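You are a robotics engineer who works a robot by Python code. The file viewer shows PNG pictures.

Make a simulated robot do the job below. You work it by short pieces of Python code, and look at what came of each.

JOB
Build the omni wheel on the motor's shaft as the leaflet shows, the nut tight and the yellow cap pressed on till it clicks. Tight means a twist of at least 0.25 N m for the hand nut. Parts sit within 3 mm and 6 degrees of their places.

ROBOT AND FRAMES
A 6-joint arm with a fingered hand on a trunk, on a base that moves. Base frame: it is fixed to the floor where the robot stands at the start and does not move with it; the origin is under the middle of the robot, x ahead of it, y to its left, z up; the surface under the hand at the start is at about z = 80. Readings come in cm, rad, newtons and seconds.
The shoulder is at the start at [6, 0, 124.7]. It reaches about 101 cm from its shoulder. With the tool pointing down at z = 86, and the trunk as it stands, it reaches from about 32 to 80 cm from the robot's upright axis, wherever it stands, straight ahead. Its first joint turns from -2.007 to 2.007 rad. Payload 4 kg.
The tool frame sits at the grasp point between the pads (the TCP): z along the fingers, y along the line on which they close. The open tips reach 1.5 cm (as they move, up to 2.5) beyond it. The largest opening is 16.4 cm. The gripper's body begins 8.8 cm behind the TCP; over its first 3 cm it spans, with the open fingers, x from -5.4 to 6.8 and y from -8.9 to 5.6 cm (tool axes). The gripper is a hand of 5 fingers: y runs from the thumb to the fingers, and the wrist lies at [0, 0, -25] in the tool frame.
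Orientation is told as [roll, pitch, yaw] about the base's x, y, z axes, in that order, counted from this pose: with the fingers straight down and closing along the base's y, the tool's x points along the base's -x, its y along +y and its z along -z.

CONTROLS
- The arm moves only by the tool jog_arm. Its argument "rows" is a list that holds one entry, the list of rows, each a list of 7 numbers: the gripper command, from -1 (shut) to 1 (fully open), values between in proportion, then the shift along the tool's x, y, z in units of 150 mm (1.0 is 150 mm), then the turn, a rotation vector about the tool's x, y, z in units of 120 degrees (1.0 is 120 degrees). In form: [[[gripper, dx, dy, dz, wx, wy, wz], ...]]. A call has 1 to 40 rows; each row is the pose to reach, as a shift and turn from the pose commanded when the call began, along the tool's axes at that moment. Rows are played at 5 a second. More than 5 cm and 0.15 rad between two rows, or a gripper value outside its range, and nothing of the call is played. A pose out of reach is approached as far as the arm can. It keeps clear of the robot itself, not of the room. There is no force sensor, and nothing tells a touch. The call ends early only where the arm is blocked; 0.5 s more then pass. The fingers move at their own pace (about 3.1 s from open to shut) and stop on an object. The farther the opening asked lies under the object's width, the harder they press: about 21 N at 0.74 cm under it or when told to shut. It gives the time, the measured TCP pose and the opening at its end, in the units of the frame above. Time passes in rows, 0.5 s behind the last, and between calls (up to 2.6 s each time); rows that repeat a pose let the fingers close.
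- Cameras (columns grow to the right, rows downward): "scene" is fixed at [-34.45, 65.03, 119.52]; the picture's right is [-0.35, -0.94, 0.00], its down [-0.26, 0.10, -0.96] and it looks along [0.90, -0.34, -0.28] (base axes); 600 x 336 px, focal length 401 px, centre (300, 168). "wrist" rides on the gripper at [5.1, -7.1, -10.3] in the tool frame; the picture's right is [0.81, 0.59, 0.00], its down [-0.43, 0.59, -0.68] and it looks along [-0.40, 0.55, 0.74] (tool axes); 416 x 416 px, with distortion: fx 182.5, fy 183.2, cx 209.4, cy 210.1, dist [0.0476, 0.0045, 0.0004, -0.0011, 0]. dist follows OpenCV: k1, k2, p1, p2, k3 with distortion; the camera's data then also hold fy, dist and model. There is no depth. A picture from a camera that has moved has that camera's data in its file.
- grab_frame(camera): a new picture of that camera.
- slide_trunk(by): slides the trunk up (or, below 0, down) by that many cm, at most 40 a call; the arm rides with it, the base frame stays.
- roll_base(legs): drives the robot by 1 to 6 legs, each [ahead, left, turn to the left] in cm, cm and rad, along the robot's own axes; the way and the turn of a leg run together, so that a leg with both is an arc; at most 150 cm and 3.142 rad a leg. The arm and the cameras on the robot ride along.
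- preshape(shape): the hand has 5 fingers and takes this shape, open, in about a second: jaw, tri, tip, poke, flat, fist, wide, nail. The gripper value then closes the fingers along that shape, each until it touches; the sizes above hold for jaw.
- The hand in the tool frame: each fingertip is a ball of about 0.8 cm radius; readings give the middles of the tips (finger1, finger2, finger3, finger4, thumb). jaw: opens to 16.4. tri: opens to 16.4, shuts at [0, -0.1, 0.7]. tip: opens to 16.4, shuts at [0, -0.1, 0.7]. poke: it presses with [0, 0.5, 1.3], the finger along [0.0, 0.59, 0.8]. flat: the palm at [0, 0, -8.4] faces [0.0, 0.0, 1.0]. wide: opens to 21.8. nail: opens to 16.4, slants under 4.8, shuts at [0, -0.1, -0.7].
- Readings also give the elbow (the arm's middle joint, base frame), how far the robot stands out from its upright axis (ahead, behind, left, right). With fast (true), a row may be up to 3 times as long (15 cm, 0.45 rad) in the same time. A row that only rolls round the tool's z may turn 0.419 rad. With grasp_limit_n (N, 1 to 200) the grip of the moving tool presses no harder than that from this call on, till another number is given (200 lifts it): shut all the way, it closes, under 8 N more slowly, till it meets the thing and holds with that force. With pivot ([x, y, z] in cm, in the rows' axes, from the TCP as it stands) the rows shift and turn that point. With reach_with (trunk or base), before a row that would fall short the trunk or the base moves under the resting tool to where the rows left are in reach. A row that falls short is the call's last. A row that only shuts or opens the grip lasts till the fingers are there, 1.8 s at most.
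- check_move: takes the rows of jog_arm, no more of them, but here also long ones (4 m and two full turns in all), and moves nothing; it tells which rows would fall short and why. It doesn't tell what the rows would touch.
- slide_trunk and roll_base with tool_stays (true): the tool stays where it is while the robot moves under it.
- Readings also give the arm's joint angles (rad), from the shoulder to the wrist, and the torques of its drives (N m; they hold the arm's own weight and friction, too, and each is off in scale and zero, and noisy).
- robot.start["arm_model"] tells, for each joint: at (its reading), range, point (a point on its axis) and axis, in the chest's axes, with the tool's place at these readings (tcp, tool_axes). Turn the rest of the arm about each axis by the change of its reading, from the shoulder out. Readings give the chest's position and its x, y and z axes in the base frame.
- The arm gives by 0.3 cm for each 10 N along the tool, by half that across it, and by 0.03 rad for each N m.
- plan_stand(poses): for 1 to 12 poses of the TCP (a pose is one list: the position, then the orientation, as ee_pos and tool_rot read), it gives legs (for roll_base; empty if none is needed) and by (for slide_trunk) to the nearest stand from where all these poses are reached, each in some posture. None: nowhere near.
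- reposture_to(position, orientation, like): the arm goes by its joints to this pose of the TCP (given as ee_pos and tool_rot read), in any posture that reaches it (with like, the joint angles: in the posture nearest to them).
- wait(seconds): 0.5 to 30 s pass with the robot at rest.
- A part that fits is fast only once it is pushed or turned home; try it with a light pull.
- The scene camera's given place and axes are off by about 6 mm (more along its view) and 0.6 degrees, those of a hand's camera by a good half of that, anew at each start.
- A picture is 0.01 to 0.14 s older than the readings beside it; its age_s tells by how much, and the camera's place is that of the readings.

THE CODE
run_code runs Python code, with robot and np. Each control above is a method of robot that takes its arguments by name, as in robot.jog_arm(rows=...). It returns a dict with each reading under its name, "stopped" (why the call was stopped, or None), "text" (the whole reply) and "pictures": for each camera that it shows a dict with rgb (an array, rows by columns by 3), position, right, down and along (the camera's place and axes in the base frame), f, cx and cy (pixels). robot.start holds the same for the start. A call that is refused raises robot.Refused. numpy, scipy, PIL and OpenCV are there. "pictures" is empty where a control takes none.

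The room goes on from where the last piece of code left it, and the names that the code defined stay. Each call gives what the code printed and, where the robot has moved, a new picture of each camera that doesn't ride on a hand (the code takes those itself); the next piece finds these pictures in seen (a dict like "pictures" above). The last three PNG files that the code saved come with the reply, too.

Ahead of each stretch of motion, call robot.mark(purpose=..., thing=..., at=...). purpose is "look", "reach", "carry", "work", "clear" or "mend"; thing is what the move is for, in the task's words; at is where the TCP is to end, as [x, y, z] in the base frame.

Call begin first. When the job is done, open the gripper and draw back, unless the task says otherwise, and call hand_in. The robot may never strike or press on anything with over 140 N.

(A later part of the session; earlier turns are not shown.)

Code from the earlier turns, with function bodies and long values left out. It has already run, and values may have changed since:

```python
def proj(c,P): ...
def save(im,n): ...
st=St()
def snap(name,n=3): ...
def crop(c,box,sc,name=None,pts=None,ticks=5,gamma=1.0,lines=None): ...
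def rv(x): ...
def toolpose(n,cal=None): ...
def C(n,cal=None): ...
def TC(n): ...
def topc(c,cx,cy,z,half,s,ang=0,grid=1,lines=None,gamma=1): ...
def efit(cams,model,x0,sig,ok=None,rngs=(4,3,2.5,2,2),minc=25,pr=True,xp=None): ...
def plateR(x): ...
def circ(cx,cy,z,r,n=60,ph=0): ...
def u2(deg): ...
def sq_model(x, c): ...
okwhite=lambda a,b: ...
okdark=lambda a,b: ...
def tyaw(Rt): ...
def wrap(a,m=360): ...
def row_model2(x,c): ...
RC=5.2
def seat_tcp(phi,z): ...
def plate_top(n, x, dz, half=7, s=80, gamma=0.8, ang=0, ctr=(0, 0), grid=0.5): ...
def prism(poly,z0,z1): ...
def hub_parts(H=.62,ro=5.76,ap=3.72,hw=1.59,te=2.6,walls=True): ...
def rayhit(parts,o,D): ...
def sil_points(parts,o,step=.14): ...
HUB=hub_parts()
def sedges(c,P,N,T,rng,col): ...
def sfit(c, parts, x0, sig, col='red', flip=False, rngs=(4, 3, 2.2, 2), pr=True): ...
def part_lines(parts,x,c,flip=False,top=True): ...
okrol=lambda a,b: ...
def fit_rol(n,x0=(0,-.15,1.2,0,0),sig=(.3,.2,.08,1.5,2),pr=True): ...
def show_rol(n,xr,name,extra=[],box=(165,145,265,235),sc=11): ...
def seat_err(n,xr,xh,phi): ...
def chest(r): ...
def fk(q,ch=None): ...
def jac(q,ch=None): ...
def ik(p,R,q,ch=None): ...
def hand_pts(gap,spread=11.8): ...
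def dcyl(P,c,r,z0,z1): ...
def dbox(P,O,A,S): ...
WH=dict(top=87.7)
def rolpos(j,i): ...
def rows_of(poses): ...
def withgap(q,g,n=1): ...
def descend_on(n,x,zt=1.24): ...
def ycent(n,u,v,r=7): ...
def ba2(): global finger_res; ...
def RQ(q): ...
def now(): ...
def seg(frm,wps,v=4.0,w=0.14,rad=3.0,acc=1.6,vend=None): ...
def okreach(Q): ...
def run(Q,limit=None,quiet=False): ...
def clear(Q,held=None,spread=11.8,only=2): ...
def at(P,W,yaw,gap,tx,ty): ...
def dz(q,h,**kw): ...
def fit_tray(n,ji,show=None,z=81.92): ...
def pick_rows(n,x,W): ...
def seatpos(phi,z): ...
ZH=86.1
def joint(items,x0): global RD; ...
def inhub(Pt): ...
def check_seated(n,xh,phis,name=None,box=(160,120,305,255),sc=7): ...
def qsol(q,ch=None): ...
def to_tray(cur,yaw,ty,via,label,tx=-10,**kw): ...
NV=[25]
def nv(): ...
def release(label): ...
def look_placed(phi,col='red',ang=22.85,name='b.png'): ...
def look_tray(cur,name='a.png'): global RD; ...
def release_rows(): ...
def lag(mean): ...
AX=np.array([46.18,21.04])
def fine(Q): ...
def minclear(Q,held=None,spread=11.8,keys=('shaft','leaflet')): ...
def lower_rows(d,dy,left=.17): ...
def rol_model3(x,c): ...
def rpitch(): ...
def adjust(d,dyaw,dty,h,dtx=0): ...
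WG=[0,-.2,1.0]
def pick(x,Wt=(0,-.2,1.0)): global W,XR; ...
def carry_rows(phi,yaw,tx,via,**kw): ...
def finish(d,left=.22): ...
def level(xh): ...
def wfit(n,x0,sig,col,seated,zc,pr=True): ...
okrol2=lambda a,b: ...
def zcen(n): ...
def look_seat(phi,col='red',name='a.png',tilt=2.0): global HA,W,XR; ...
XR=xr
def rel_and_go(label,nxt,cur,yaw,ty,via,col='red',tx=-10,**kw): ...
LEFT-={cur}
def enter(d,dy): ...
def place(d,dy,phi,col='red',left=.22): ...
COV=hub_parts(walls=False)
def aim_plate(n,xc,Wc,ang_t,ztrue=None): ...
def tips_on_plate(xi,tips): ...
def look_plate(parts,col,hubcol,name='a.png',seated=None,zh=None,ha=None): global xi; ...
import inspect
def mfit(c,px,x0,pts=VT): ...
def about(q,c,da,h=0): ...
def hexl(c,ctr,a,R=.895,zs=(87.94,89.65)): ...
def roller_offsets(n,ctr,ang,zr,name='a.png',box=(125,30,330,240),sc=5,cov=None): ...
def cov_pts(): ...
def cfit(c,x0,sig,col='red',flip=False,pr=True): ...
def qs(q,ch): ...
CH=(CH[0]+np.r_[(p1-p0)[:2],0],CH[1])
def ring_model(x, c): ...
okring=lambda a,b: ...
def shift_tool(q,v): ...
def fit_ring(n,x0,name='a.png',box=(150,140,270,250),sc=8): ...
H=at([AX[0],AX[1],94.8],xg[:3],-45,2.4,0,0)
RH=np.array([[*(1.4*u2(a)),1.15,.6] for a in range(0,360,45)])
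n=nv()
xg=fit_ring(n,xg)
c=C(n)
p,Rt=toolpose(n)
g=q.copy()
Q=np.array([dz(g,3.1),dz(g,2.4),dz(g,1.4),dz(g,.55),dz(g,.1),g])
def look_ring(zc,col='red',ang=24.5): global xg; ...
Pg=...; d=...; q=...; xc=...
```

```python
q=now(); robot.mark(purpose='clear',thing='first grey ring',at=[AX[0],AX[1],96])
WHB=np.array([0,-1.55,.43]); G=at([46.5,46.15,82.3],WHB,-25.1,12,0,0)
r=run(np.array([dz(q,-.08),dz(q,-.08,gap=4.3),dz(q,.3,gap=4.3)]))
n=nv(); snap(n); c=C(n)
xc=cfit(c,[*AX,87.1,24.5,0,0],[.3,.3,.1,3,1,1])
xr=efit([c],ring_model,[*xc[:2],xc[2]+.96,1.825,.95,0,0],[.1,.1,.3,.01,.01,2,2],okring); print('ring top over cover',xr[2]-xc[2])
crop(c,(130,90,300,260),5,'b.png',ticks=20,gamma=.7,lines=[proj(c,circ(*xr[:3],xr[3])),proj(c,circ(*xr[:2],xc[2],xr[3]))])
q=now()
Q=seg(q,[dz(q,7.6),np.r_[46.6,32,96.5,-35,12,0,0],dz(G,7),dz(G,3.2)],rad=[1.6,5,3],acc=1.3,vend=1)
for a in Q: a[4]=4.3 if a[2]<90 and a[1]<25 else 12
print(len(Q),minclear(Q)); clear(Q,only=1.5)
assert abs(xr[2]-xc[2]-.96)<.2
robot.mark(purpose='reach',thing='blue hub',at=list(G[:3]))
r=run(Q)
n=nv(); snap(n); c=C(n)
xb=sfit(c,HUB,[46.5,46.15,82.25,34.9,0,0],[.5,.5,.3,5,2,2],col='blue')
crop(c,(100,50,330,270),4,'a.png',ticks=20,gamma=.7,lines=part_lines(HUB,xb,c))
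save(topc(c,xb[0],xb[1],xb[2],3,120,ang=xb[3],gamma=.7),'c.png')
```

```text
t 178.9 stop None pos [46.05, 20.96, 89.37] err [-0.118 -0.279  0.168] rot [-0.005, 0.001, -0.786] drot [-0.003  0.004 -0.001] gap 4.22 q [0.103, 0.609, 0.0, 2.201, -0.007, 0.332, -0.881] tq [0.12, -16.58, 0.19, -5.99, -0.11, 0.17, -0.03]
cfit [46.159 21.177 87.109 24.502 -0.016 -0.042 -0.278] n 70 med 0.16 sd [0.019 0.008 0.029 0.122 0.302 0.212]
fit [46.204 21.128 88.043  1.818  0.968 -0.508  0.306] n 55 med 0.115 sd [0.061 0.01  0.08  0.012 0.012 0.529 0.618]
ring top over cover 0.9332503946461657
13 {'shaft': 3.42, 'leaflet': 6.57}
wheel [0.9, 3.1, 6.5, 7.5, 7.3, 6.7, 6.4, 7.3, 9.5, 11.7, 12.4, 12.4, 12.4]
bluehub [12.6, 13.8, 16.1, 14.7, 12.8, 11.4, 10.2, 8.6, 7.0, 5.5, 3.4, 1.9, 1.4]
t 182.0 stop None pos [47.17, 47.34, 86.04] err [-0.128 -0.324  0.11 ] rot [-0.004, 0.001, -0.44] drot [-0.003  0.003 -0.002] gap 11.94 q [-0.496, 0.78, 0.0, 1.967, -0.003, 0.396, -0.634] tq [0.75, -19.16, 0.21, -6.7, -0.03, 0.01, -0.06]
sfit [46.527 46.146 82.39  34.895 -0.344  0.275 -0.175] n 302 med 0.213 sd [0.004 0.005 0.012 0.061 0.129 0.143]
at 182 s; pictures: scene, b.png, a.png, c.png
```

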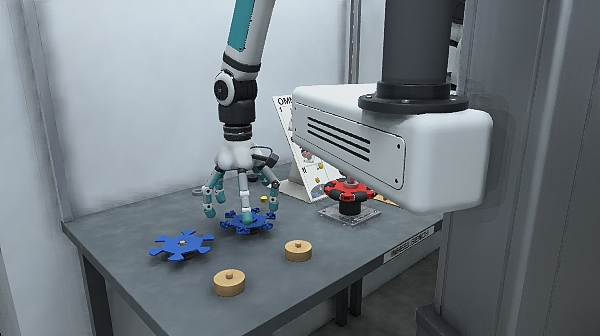

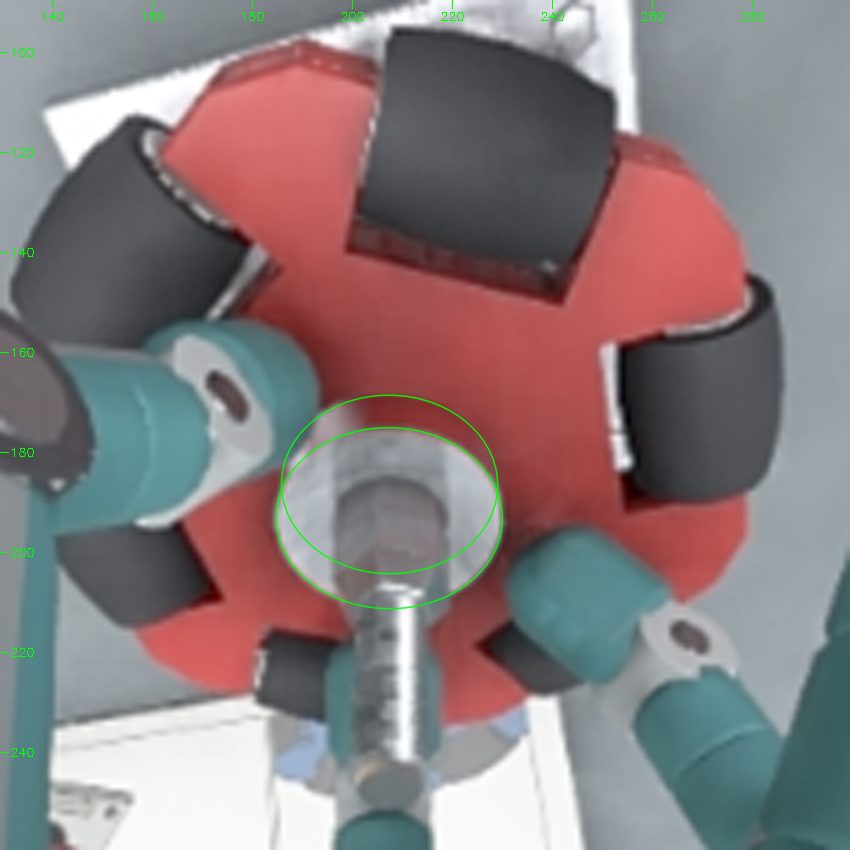

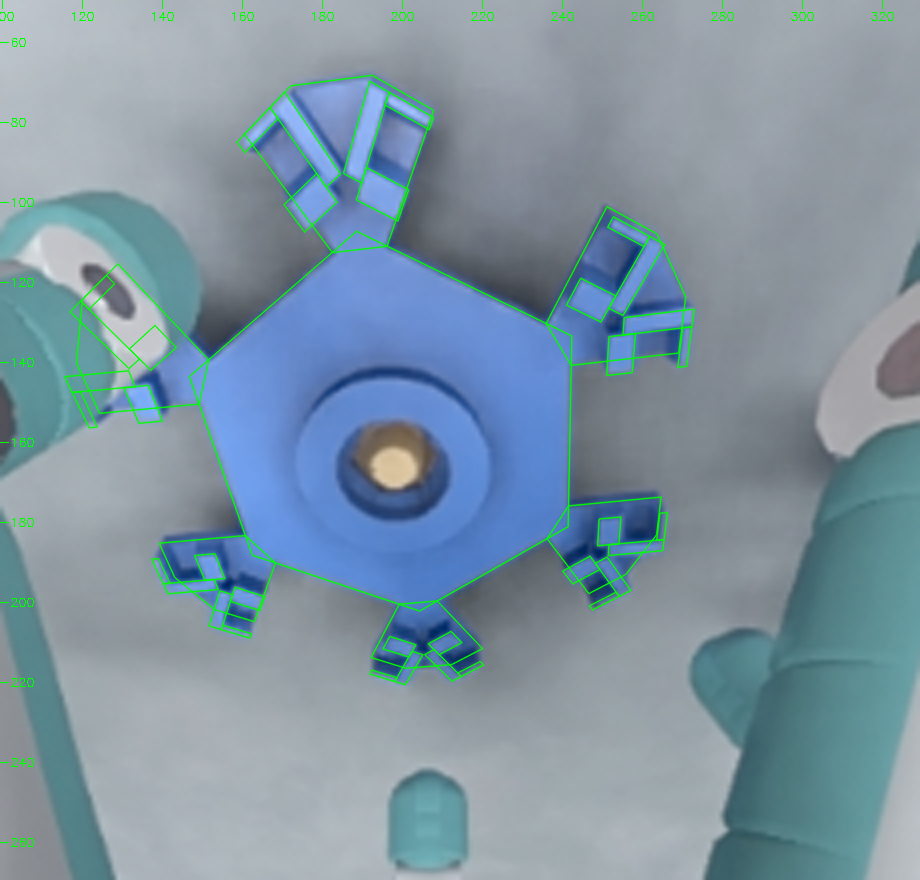

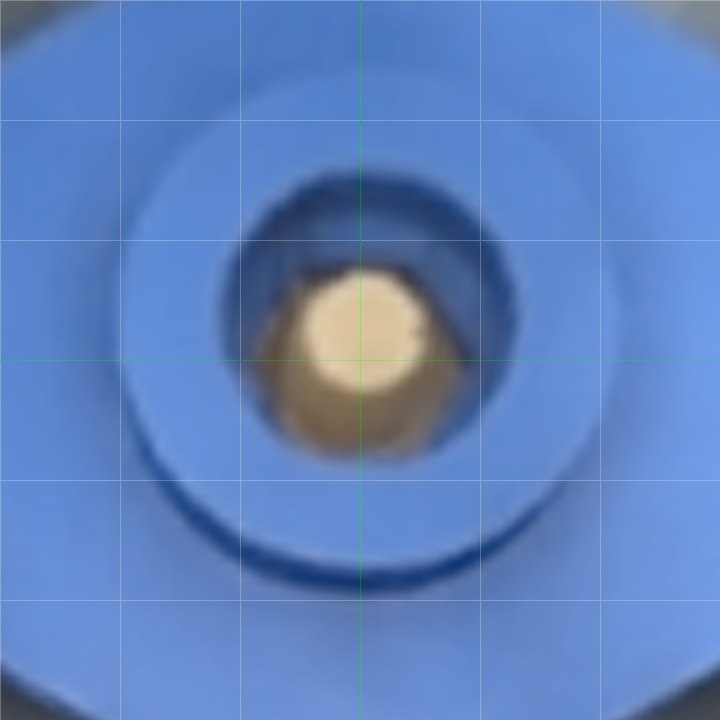

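```python
G=aim_plate(n,xb,WHB,0); G[:2]+=.5*lag((-.12,-.25,0))[:2]; print(G,now()); h=now()[2]-G[2]
Q=np.array([dz(G,.85*h),dz(G,.55*h),dz(G,.25*h,gap=11.6),dz(G,.05*h,gap=11.3),dz(G,0,gap=11.2),dz(G,0,gap=9.2),dz(G,0,gap=9.2)])
r=run(Q,limit=12); print(r['fingertips'])
n=nv(); snap(n)
xi=sfit(TC(n),HUB,[*WHB,0,0,0],[1,1,1,5,3,3],col='blue',flip=True); tips_on_plate(xi,r['fingertips'])
crop(TC(n),(80,50,330,290),4,'a.png',ticks=20,gamma=.7,lines=part_lines(HUB,xi,TC(n),flip=True))
```

```text
[ 47.175  47.745  82.625 -25.125  12.      0.      0.   ] [ 47.298  47.664  85.93  -25.1    12.      0.      0.   ]
t 184.8 stop None pos [47.16, 47.47, 82.63] err [-0.015 -0.275  0.005] rot [-0.002, 0.001, -0.44] drot [-0.001  0.002 -0.001] gap 9.67 q [-0.497, 0.867, 0.0, 1.93, -0.002, 0.346, -0.63] tq [0.33, -20.66, 0.01, -5.81, -0.11, 0.1, -0.02]
[[10.2, -3.27, -0.03], [3.3, 4.67, 0.63], [-3.27, 4.47, 0.54], [-10.0, -3.25, -0.06], [0.07, -5.69, 0.63]]
sfit [ 0.036 -1.528  0.321  0.208  0.119 -0.277 -0.255] n 250 med 0.191 sd [0.003 0.004 0.007 0.05  0.09  0.094]
0 r 10.34 off arm -10.7 deg; notch radial 9.76 tang 3.42
1 r 6.88 off arm 1.5 deg; notch radial 6.05 tang -3.29
2 r 6.73 off arm -0.8 deg; notch radial 5.87 tang 3.28
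3 r 10.21 off arm 10.3 deg; notch radial 9.61 tang -3.44
4 r 4.30 off arm -29.8 deg; notch radial 4.30 tang 0.02
at 185 s; pictures: scene, a.png
```

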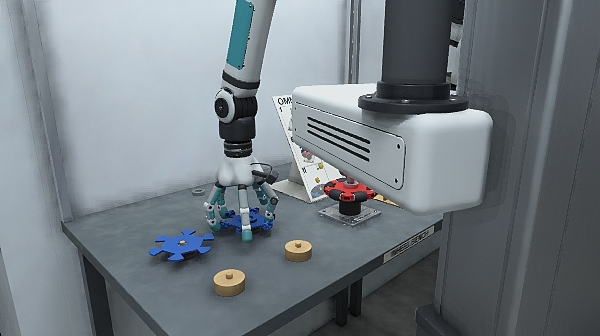

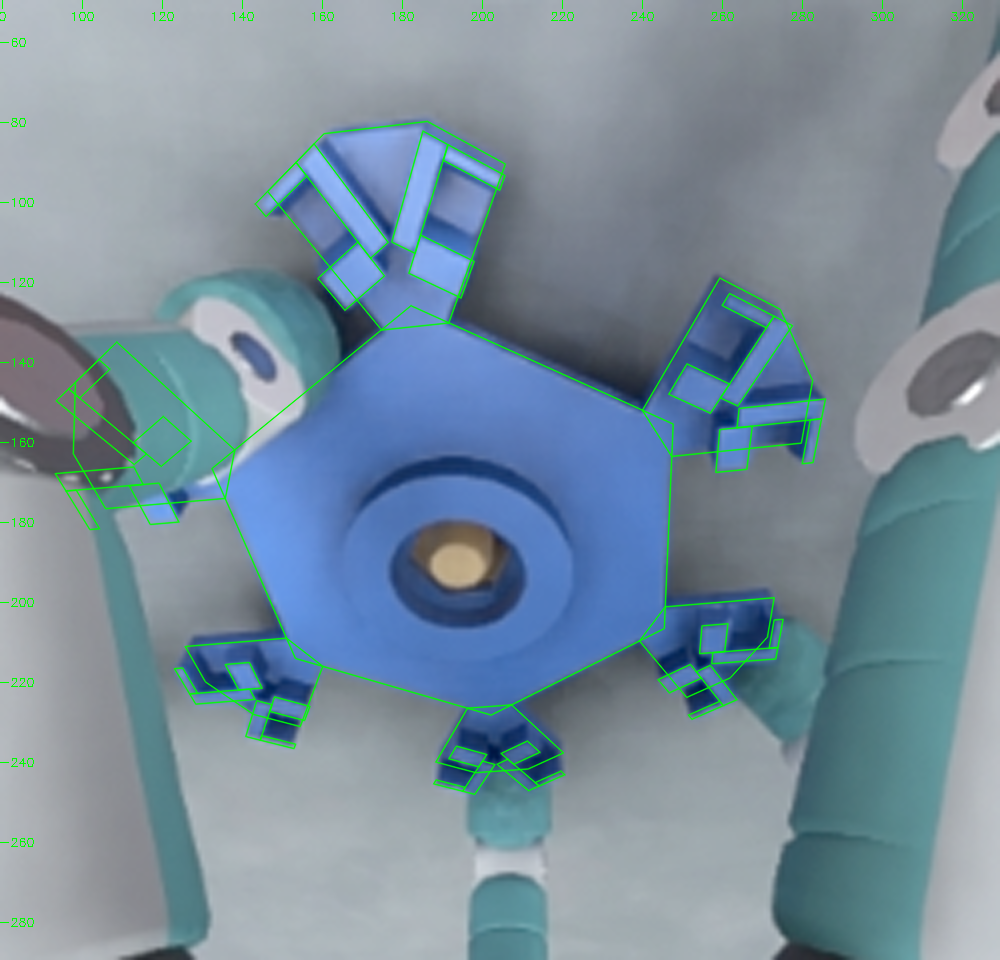

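```python
OFF=np.array([.1,.22,0])
q=now(); H=at([AX[0],AX[1]+.06,94.2],xi[:3],-6.9,9.2,0,0); print(H)
robot.mark(purpose='carry',thing='blue hub',at=list(dz(H,-5.6)[:3]))
Q=seg(q,[dz(q,6),np.r_[46.9,37.5,95.8,-16,9.2,0,0],dz(H,1.5)+[0,2.5,0,0,0,0,0],H],rad=[2.5,5,1.6],v=3.4,acc=.8,vend=.7); Q=np.r_[Q,Q[-1:]]
PH=np.array([[*(xi[:2]+rr*u2(a)),.45,.2] for a in range(0,360,15) for rr in (2.2,3.2,4.2,5.2,6.2)])
print(len(Q),minclear(Q,PH,10.3)); print(Q[:3])
r=run(Q)
def look_hub(name='a.png'):
    global xi
    n=nv(); snap(n); c=C(n)
    xi=sfit(TC(n),HUB,xi,[1,1,1,5,3,3],col='blue',flip=True)
    xm=efit([c],sq_model,[*AX,80.68,22.85,5.45],[.3,.3,.03,.3,.001],okwhite)
    xc=cfit(c,[*AX,87.1,24.5,0,0],[.3,.3,.05,1,.3,.3])
    p,Rt=toolpose(n); P=p+Rt@xi[:3]; ang=(tyaw(Rt)-xi[3])%60; Rc=Rt@plateR(xi)@np.diag([1,-1,-1])
    print('plate',P,'angle %.2f'%ang,'tilt',np.degrees(Rc[:2,2]),'to motor',xm[:2]-P[:2],'to red cover',xc[:2]-P[:2],'motor angle %.2f'%xm[3])
    crop(TC(n),(80,50,330,290),4,name,ticks=20,gamma=.7,lines=part_lines(HUB,xi,TC(n),flip=True)+[proj(c,circ(*xm[:2],93.2,.48))])
    return n,P,ang,xm,xc
n,P,ang,xm,xc=look_hub()
```

```text
[46.499 22.833 94.521 -6.9    9.2    0.     0.   ]
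16 {'shaft': 0.97, 'leaflet': 6.27}
[[ 47.175  47.745  83.133 -25.125   9.2     0.      0.   ]
 [ 47.175  47.745  84.368 -25.125   9.2     0.      0.   ]
 [ 47.175  47.737  86.329 -25.118   9.2     0.      0.   ]]
t 188.1 stop None pos [46.43, 22.66, 94.52] err [-0.069 -0.173 -0.001] rot [0.002, 0.005, -0.126] drot [ 0.003  0.005 -0.006] gap 9.67 q [0.063, 0.468, 0.0, 2.227, 0.005, 0.45, -1.515] tq [-0.24, -16.16, 0.28, -7.24, -0.2, 0.0, 0.0]
sfit [ 0.048 -1.527  0.345 -0.09   0.089 -0.195 -0.347] n 260 med 0.135 sd [0.003 0.006 0.009 0.063 0.091 0.098]
fit [46.153 21.064 80.66  22.923  5.45 ] n 18 med 0.093 sd [0.012 0.015 0.04  0.11  0.001]
cfit [46.17  21.043 87.08  24.511 -0.214 -0.133 -0.028] n 34 med 0.14 sd [0.014 0.015 0.043 0.144 0.386 0.324]
plate [46.153 21.16  94.127] angle 53.03 tilt [ 0.027 -0.09 ] to motor [-0.001 -0.096] to red cover [ 0.017 -0.117] motor angle 22.92
at 188 s; pictures: scene, a.png
```

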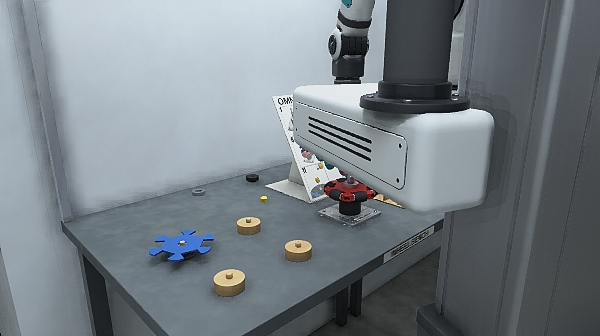

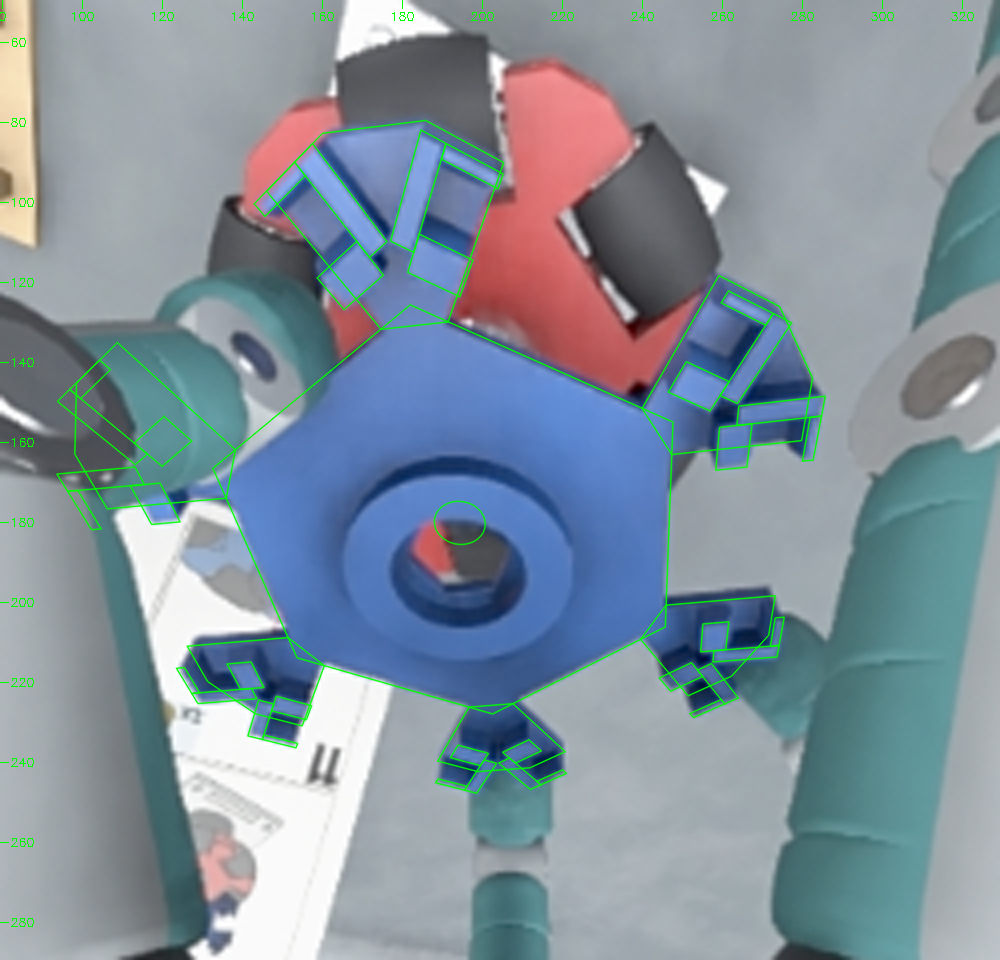

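```python
q=now(); g=q.copy(); g[:2]+=[.0,-.09]; g[2]-=3.2
r=run(np.array([dz(g,2.95),dz(g,2.3),dz(g,1.35),dz(g,.55),dz(g,.1),g]))
n,P,ang,xm,xc=look_hub()
```

```text
t 189.8 stop None pos [46.25, 22.62, 91.29] err [-0.249 -0.123 -0.031] rot [0.0, 0.005, -0.126] drot [ 0.001  0.005 -0.006] gap 9.67 q [0.065, 0.555, 0.0, 2.211, 0.003, 0.377, -1.513] tq [0.09, -16.85, 0.09, -6.48, -0.13, 0.11, -0.01]
sfit [ 0.029 -1.547  0.342  0.23  -0.063 -0.104 -0.353] n 221 med 0.142 sd [0.004 0.005 0.009 0.06  0.098 0.102]
fit [46.112 21.24  80.67  22.999  5.45 ] n 19 med 0.103 sd [0.011 0.012 0.031 0.102 0.001]
cfit [46.13  21.2   87.103 24.356 -0.005  0.055  0.078] n 18 med 0.13 sd [0.016 0.031 0.05  0.321 0.3   0.306]
plate [46.126 21.222 91.011] angle 52.71 tilt [ 0.065 -0.223] to motor [-0.014  0.018] to red cover [ 0.004 -0.023] motor angle 23.00
at 190 s; pictures: scene, a.png
```

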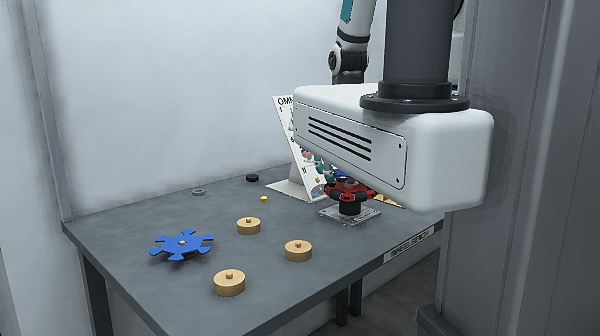

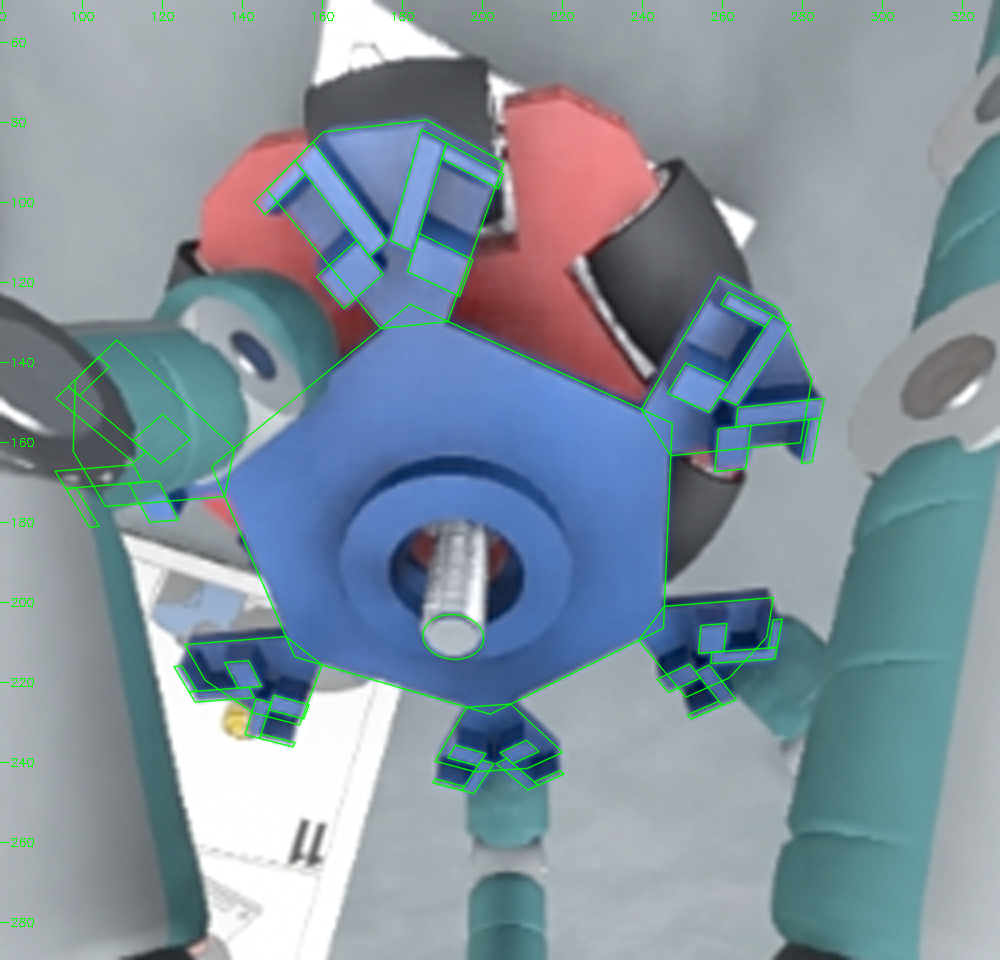

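```python
q=now(); q[3]+=.15; z0=xi[2]
r=run(np.array([dz(q,-.3),dz(q,-.7),dz(q,-1.1),dz(q,-1.45)]))
n,P,ang,xm,xc=look_hub('b.png')
if abs(xi[2]-z0)<.15 and np.hypot(xi[4],xi[5])<2:
    h=P[2]-xc[2]-1.26-.22; q=now(); q[:2]+=.4*(xm[:2]-P[:2]); print(h)
    r=run(np.array([dz(q,-.3*h),dz(q,-.75*h),dz(q,-h)]))
    n,P,ang,xm,xc=look_hub()
```

```text
t 191.0 stop None pos [46.35, 22.56, 89.92] err [-0.149 -0.183  0.049] rot [-0.001, 0.006, -0.118] drot [-0.     0.006 -0.   ] gap 9.66 q [0.066, 0.593, 0.0, 2.199, 0.002, 0.353, -1.522] tq [0.26, -17.54, 0.14, -6.56, -0.3, -0.43, -0.01]
sfit [ 0.08  -1.547  0.302 -0.059  0.041 -0.114 -0.338] n 161 med 0.154 sd [0.004 0.01  0.013 0.104 0.118 0.161]
fit [46.16  21.109 80.685 22.942  5.45 ] n 20 med 0.109 sd [0.012 0.012 0.028 0.114 0.001]
cfit [46.105 21.084 87.109 24.08   0.086 -0.066 -0.045] n 10 med 0.10 sd [0.029 0.023 0.05  0.151 0.307 0.305]
plate [46.129 21.052 89.771] angle 53.43 tilt [ 0.175 -0.017] to motor [0.031 0.058] to red cover [-0.024  0.032] motor angle 22.94
1.1820188506973648
t 191.8 stop None pos [46.52, 22.53, 88.76] err [ 0.008 -0.236  0.071] rot [-0.001, 0.006, -0.119] drot [-0.     0.006 -0.001] gap 9.66 q [0.066, 0.627, 0.0, 2.19, 0.002, 0.33, -1.52] tq [0.61, -18.44, 0.0, -6.73, -0.26, -0.59, -0.06]
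sfit [ 0.099 -1.549  0.316 -0.049 -0.282 -0.409 -0.3  ] n 101 med 0.205 sd [0.005 0.009 0.016 0.089 0.167 0.161]
fit [46.26  21.157 80.69  22.955  5.45 ] n 21 med 0.097 sd [0.012 0.011 0.03  0.12  0.001]
cfit [46.315 21.21  87.131 25.122 -0.157  0.015 -0.48 ] n 18 med 0.16 sd [0.035 0.027 0.063 0.159 0.294 0.267]
plate [46.247 21.104 88.622] angle 53.40 tilt [-0.021 -0.274] to motor [0.013 0.053] to red cover [0.068 0.106] motor angle 22.96
at 192 s; pictures: scene, b.png, a.png
```

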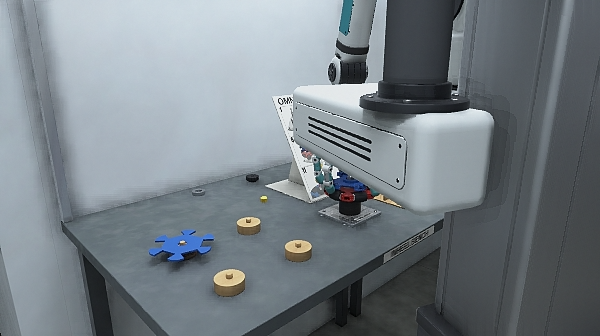

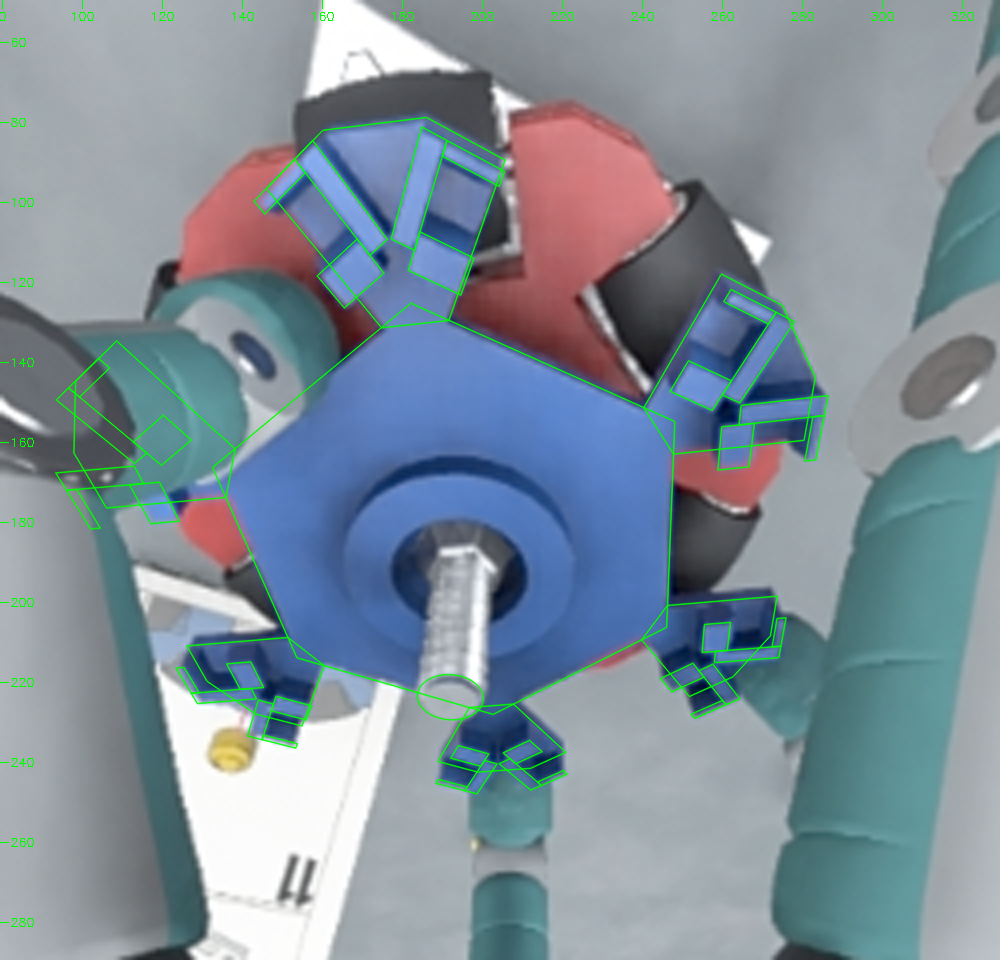

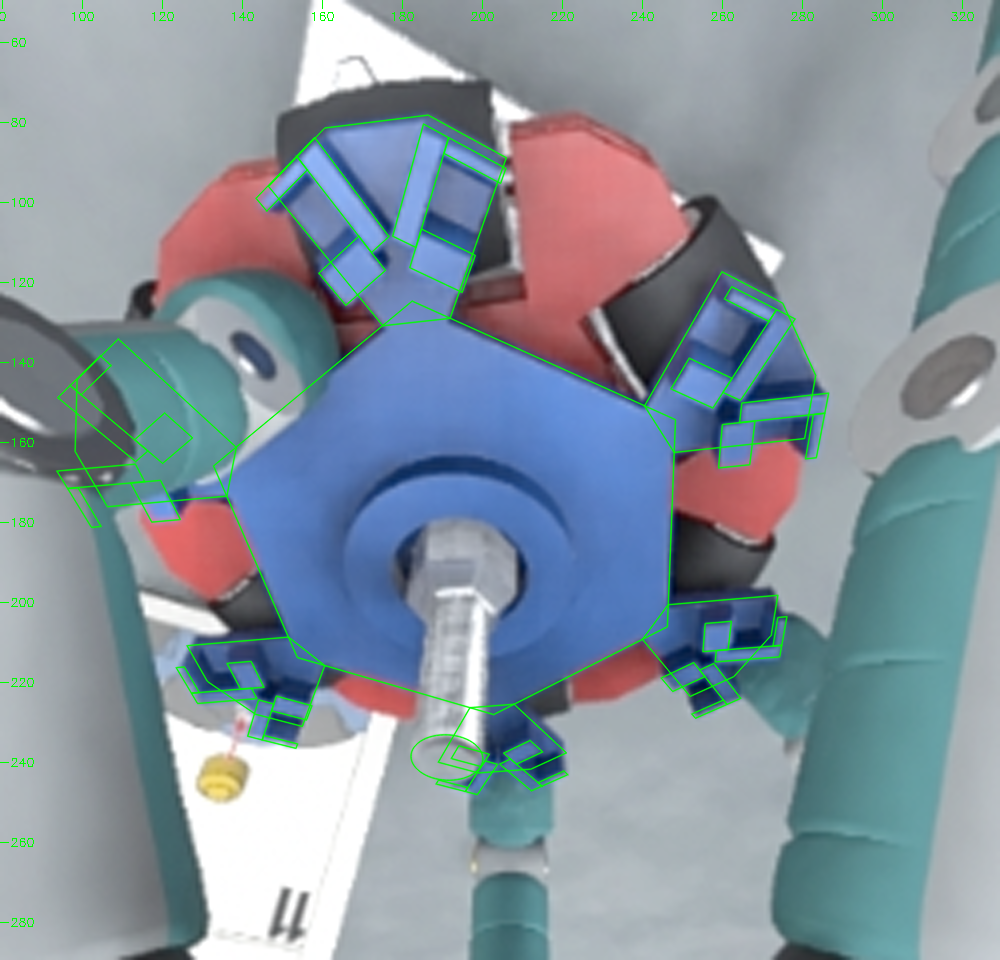

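```python
q=now(); robot.mark(purpose='clear',thing='blue hub',at=[46.5,20,97])
r=run(np.array([dz(q,-.03,gap=10.4),dz(q,.1,gap=11.4),dz(q,.5,gap=11.4)]))
n=nv(); snap(n); c=C(n)
xh=sfit(c,HUB,[*AX,88.37,53.2,0,0],[.2,.2,.3,3,2,2],col='blue')
xm=efit([c],sq_model,[*AX,80.68,22.85,5.45],[.3,.3,.03,.3,.001],okwhite); print(zcen(n)-ZH)
crop(c,(80,50,330,290),4,'a.png',ticks=20,gamma=.7,lines=part_lines(HUB,xh,c))
for tz in (0,-8,-12):
    ch=(CH[0]+[0,0,tz],CH[1]); print(tz)
    for ph,yaw,tys in ((22.85,-247.15,(0,5.5)),(82.85,-187.15,(0,5.5)),(142.85,-127.15,(0,5.5)),(202.85,-67.15,(0,-5.5)),(262.85,-7.15,(0,-5.5)),(322.85,52.85,(0,-5.5))):
        print('  ',ph,[np.round(qs(at(np.r_[AX+RC*u2(ph),88.8],[0,-.27,.95],yaw,1.7,-13,ty),ch)[[2,3,4,5]],2).tolist() for ty in tys])
    print('   ',[np.round(qs(at(rolpos(*cur),WG,yaw,3.3,-10,ty),ch)[[2,3,4,5]],2).tolist() for cur,yaw,ty in (((1,1),-157.4,5.5),((0,3),-157.4,0),((0,4),22.6,0),((1,4),22.6,-5.5))])
print(WH,WG,okrol2)
```

```text
t 193.3 stop None pos [46.47, 22.53, 89.29] err [-0.042 -0.236  0.101] rot [-0.001, 0.005, -0.118] drot [-0.     0.005 -0.   ] gap 11.48 q [0.066, 0.613, 0.0, 2.194, 0.002, 0.335, -1.522] tq [0.23, -16.56, 0.19, -6.08, -0.13, 0.16, -0.02]
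sfit [46.027 21.179 88.595 52.7   -0.002 -0.778 -0.261] n 136 med 0.206 sd [0.005 0.01  0.014 0.109 0.137 0.178]
fit [46.067 21.195 80.692 23.03   5.45 ] n 20 med 0.124 sd [0.015 0.012 0.032 0.144 0.001]
0.0712240935462205
0
   22.85 [[1.87, -0.13, 0.72, 2.86], [1.91, -0.27, 0.69, 3.01]]
   82.85 [[2.14, -0.49, 0.47, 2.31], [2.21, -0.72, 0.38, 2.55]]
   142.85 [[2.45, -1.57, 0.15, 2.29], [2.49, -5.72, -0.12, 6.37]]
   202.85 [[2.46, 1.7, 0.14, -2.35], [nan, nan, nan, nan]]
   262.85 [[2.16, 0.52, 0.45, -2.29], [2.23, 0.76, 0.36, -2.53]]
   322.85 [[1.88, 0.15, 0.71, -2.82], [1.92, 0.28, 0.67, -2.98]]
    [[1.86, -0.28, 0.2, 1.03], [1.73, -0.3, 0.33, 0.86], [1.24, 0.1, 0.89, -2.75], [1.09, 0.22, 0.92, -2.73]]
-8
   22.85 [[1.91, -0.11, 0.86, 2.83], [1.94, -0.23, 0.82, 2.96]]
   82.85 [[2.18, -0.38, 0.63, 2.18], [2.25, -0.51, 0.52, 2.31]]
   142.85 [[2.49, -0.6, 0.27, 1.3], [2.54, -0.44, 0.15, 1.09]]
   202.85 [[2.51, 0.59, 0.25, -1.22], [2.55, 0.34, 0.14, -0.91]]
   262.85 [[2.2, 0.39, 0.61, -2.14], [2.27, 0.52, 0.5, -2.27]]
   322.85 [[1.92, 0.13, 0.85, -2.8], [1.96, 0.24, 0.81, -2.92]]
    [[1.93, -0.17, 0.31, 0.93], [1.8, -0.23, 0.44, 0.78], [1.32, 0.09, 0.97, -2.74], [1.18, 0.21, 0.99, -2.72]]
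-12
   22.85 [[1.91, -0.11, 0.94, 2.82], [1.95, -0.21, 0.9, 2.93]]
   82.85 [[2.18, -0.34, 0.72, 2.12], [2.26, -0.44, 0.61, 2.23]]
   142.85 [[2.5, -0.42, 0.38, 1.11], [2.54, -0.24, 0.27, 0.88]]
   202.85 [[2.51, 0.4, 0.36, -1.02], [2.55, 0.17, 0.27, -0.74]]
   262.85 [[2.2, 0.35, 0.7, -2.08], [2.28, 0.45, 0.59, -2.18]]
   322.85 [[1.92, 0.12, 0.93, -2.78], [1.96, 0.23, 0.89, -2.9]]
    [[1.95, -0.14, 0.38, 0.9], [1.82, -0.2, 0.5, 0.75], [1.34, 0.09, 1.03, -2.73], [1.21, 0.2, 1.04, -2.7]]
{'top': 87.7} [0, -0.2, 1.0] <function <lambda> at 0x7effec5b2fc0>
at 193 s; pictures: scene, a.png
```

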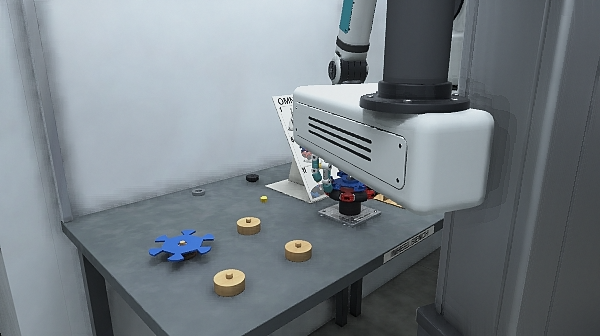

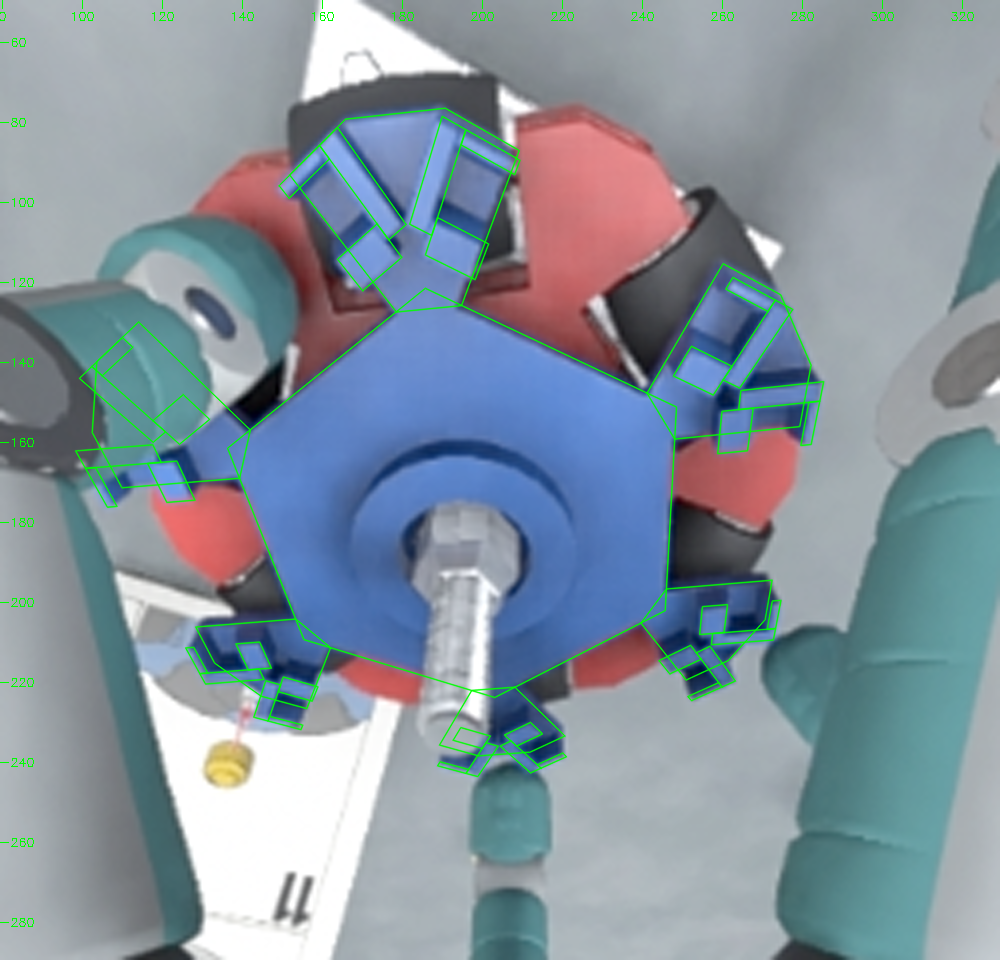

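```python
ZH_RED=ZH; ZH=88.45; HA=52.8; SEATED=[]; WH['top']=90.1
cur=(1,4); G=at(rolpos(*cur),WG,22.6,3.3,-10,-5.5); q=now()
Q1=seg(q,[dz(q,8.0)],acc=1.3,vend=3)
Q=seg(q,[dz(q,8.2),np.r_[48,6,98,8,3.3,-5,-3],dz(G,12.8)],rad=[2,6],acc=1.3,vend=1.2)
for a in Q: a[4]=11.4 if a[2]<94.5 and a[1]>19 else 3.3
print(len(Q),minclear(Q),minclear(np.array([dz(G,12.8),dz(G,2.8),G]))); clear(Q,only=1.5)
robot.mark(purpose='reach',thing='seventh roller',at=list(G[:3]))
r=run(Q)
n0=nv(); snap(n0); z0=(toolpose(n0,dict(v={}))[0]+np.array(r['ee_pos']))/2
r=robot.slide_trunk(by=-10); print(r['text']); st.r=r
n=nv(); snap(n); z1=(toolpose(n,dict(v={}))[0]+np.array(r['ee_pos']))/2; print(z1-z0)
st.p=st.p+[0,0,-10]; CH=(CH[0]+[0,0,-10],CH[1])
x=look_tray(cur)
```

```text
14 {'shaft': 0.47, 'leaflet': 6.43} {'shaft': 28.03, 'leaflet': 0.58}
shaft [3.0, 3.0, 1.1, 2.8, 3.7, 6.6, 10.0, 13.4, 16.7, 20.1, 23.7, 26.5, 28.1, 28.7]
wheel [-1.5, 0.7, 4.2, 5.9, 6.1, 6.3, 7.8, 10.3, 13.0, 16.0, 19.3, 22.0, 23.6, 24.1]
t 197.3 stop None pos [60.08, -9.81, 95.83] err [-0.099 -0.173  0.155] rot [0.173, -0.095, 0.373] drot [-0.002 -0.001 -0.005] gap 3.24 q [0.641, 0.979, 0.0, 1.222, 0.197, 1.047, -2.704] tq [-0.12, -26.18, 0.16, -10.65, 0.03, 0.26, 0.0]
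time_s: 199.1
ee_pos: [60.14, -9.82, 85.82]
tool_rot: [0.173, -0.095, 0.373]
finger_gap: 3.24
shape: tri
fingertips: [[11.11, -3.57, -0.9], [1.43, 1.98, 0.65], [-1.38, 2.04, 0.72], [-11.19, -3.65, -1.06], [-0.06, -2.38, 0.57]]
joint angles: [0.641, 0.979, 0.0, 1.22, 0.197, 1.049, -2.704]
joint torques: [0.06, -25.37, -0.05, -10.65, 0.07, 0.1, -0.05]
elbow: [31.21, 6.38, 131.17]
trunk travel left (down, up): [-67.5, 31.5]
robot x, y, heading: [-0.1, 24.74, 0.005]
stands out: [72.9, 30.8, 30.8, 48.3]
chest position: [0.25, 25.07, 114.7]
chest axes: [[1.0, -0.0002, -0.0017], [0.0002, 1.0, 0.0007], [0.0017, -0.0007, 1.0]]
[  0.022  -0.002 -10.026]
fit [60.1   -9.83  81.86  22.433 -0.   ] n 35 med 0.131 sd [0.009 0.011 0.002 0.364 0.01 ]
vs nominal [-0.077  0.012 -0.   ] in tool [ 0.26  -0.74   3.929]
at 199 s; pictures: scene, a.png
```

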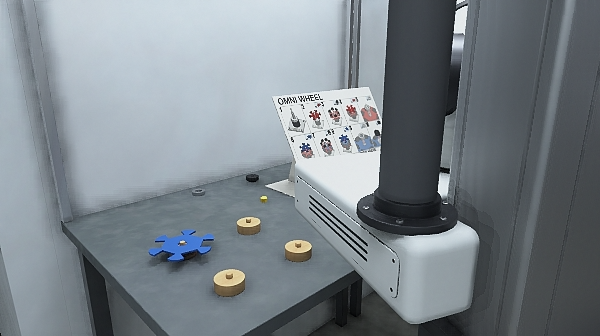

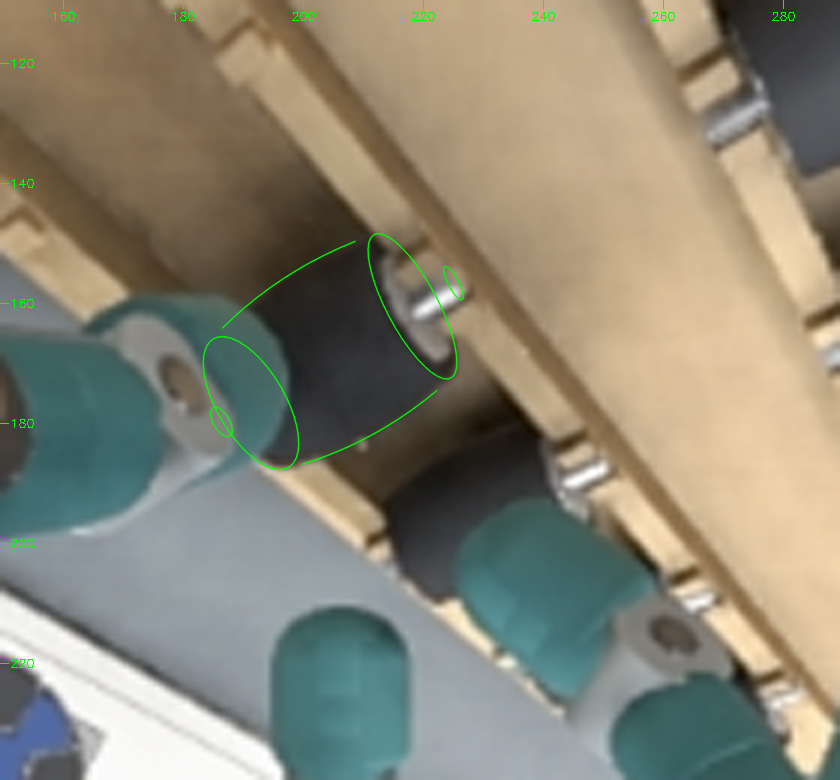

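```python
src=inspect.getsource(enter).replace('(-.14,-.11,0)','(-.1,-.22,0)'); exec(src)
OFF=np.array([.1,.2,0])
ok=pick(x,(-.12,-.2,1.0)); print(ok,XR); show_rol('w%d'%NV[0],np.r_[XR],'a.png')
```

```text
target [ 60.117  -9.716  82.674  22.544   3.3   -10.     -5.5  ]
t 201.5 stop None pos [59.83, -9.98, 82.72] err [-0.287 -0.264  0.046] rot [0.173, -0.095, 0.373] drot [-0.002 -0.001 -0.004] gap 2.42 q [0.641, 1.03, 0.0, 1.21, 0.202, 1.009, -2.712] tq [-0.08, -24.0, 0.3, -8.64, 0.0, -0.01, -0.02]
fit [-0.066 -0.284  0.874  1.061 -5.551] n 34 med 0.064 sd [0.045 0.044 0.068 0.59  0.735]
True [-0.066 -0.324  0.924  1.061 -5.551]
at 201 s; pictures: scene, a.png
```

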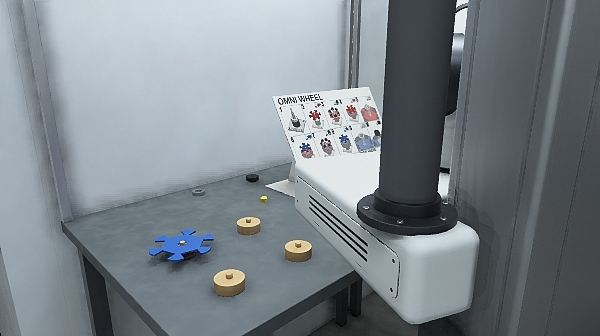

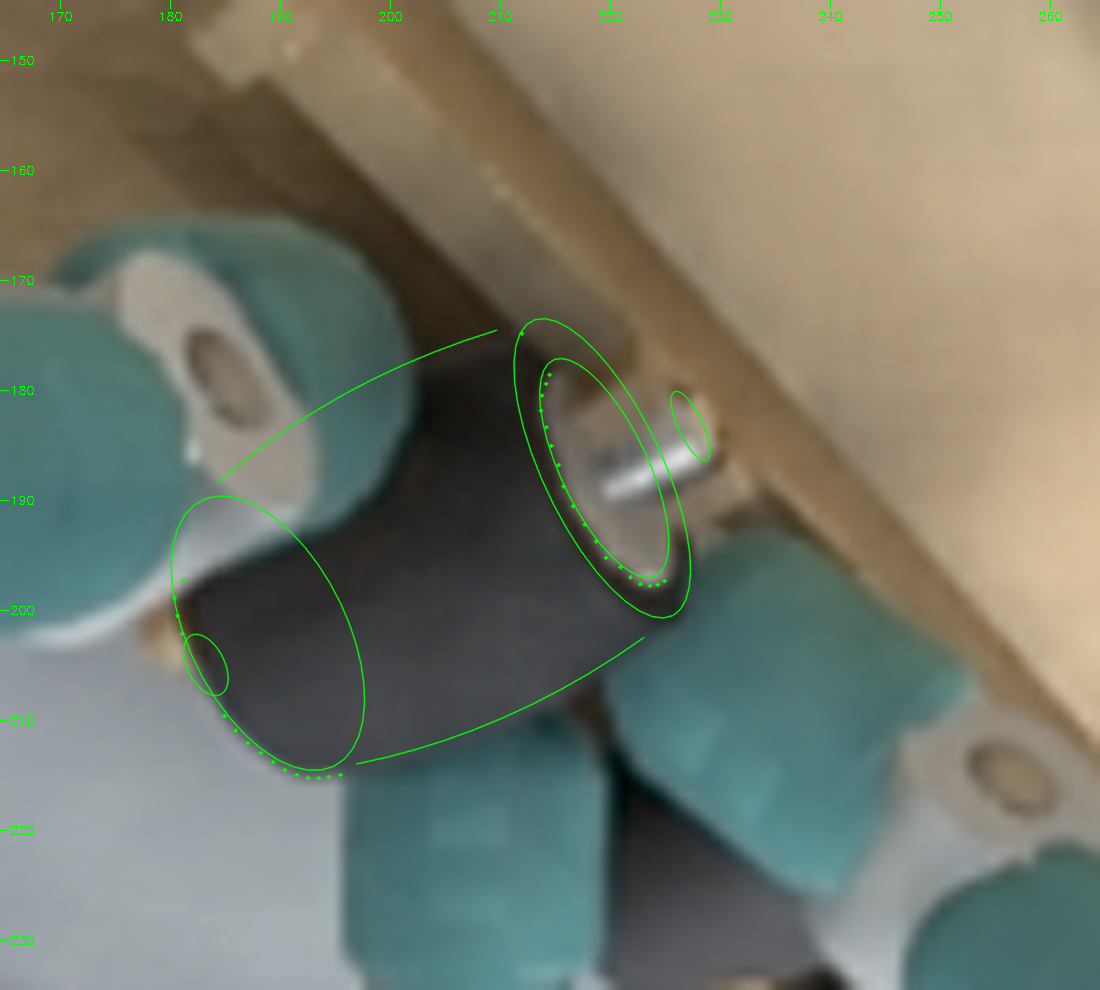

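```python
LEFT-={cur}; phi=322.85
Q,H=carry_rows(phi,52.85,-14,lambda H:[np.r_[54,3,94.5,38,1.7,-12,-5.5],dz(H,3.5)])
robot.mark(purpose='carry',thing='seventh roller',at=list(dz(H,-1.7)[:3]))
r=run(Q)
d,dy,xh,xr=look_seat(phi,'blue')
n='w%d'%NV[0]; xs=sfit(C(n),HUB,xh,[.2,.2,.3,3,1,1],col='blue'); print(zcen(n))
crop(C(n),(120,100,340,290),5,'b.png',ticks=20,gamma=.7,lines=part_lines(HUB,xs,C(n)))
```

```text
{'shaft': 1.37, 'leaflet': 0.92} 17 min q6 0.91
t 205.6 stop None pos [50.17, 17.79, 91.71] err [-0.087 -0.243  0.196] rot [0.248, -0.09, 0.896] drot [-0.001  0.004 -0.003] gap 2.37 q [0.264, 0.482, 0.0, 1.951, 0.229, 0.913, -2.901] tq [0.46, -18.29, 0.14, -8.62, 0.04, 0.39, -0.05]
wfit [46.234 20.982 88.49  52.449  0.409 -0.272 -0.341] n 98 0 sd [0.027 0.025 0.022 0.284 0.271 0.29 ]
fit [-0.085 -0.321  0.925  2.546 -4.925] n 33 med 0.186 sd [0.03  0.027 0.044 0.639 0.71 ]
to go [-0.056 -0.106 -2.072] radial 0.021 tangential -0.118 dyaw 2.36 pitch 0.20
sfit [46.248 20.967 88.496 52.367  0.601 -0.246 -0.444] n 102 med 0.132 sd [0.019 0.019 0.025 0.173 0.294 0.186]
88.4914786464183
at 206 s; pictures: scene, a.png, b.png
```

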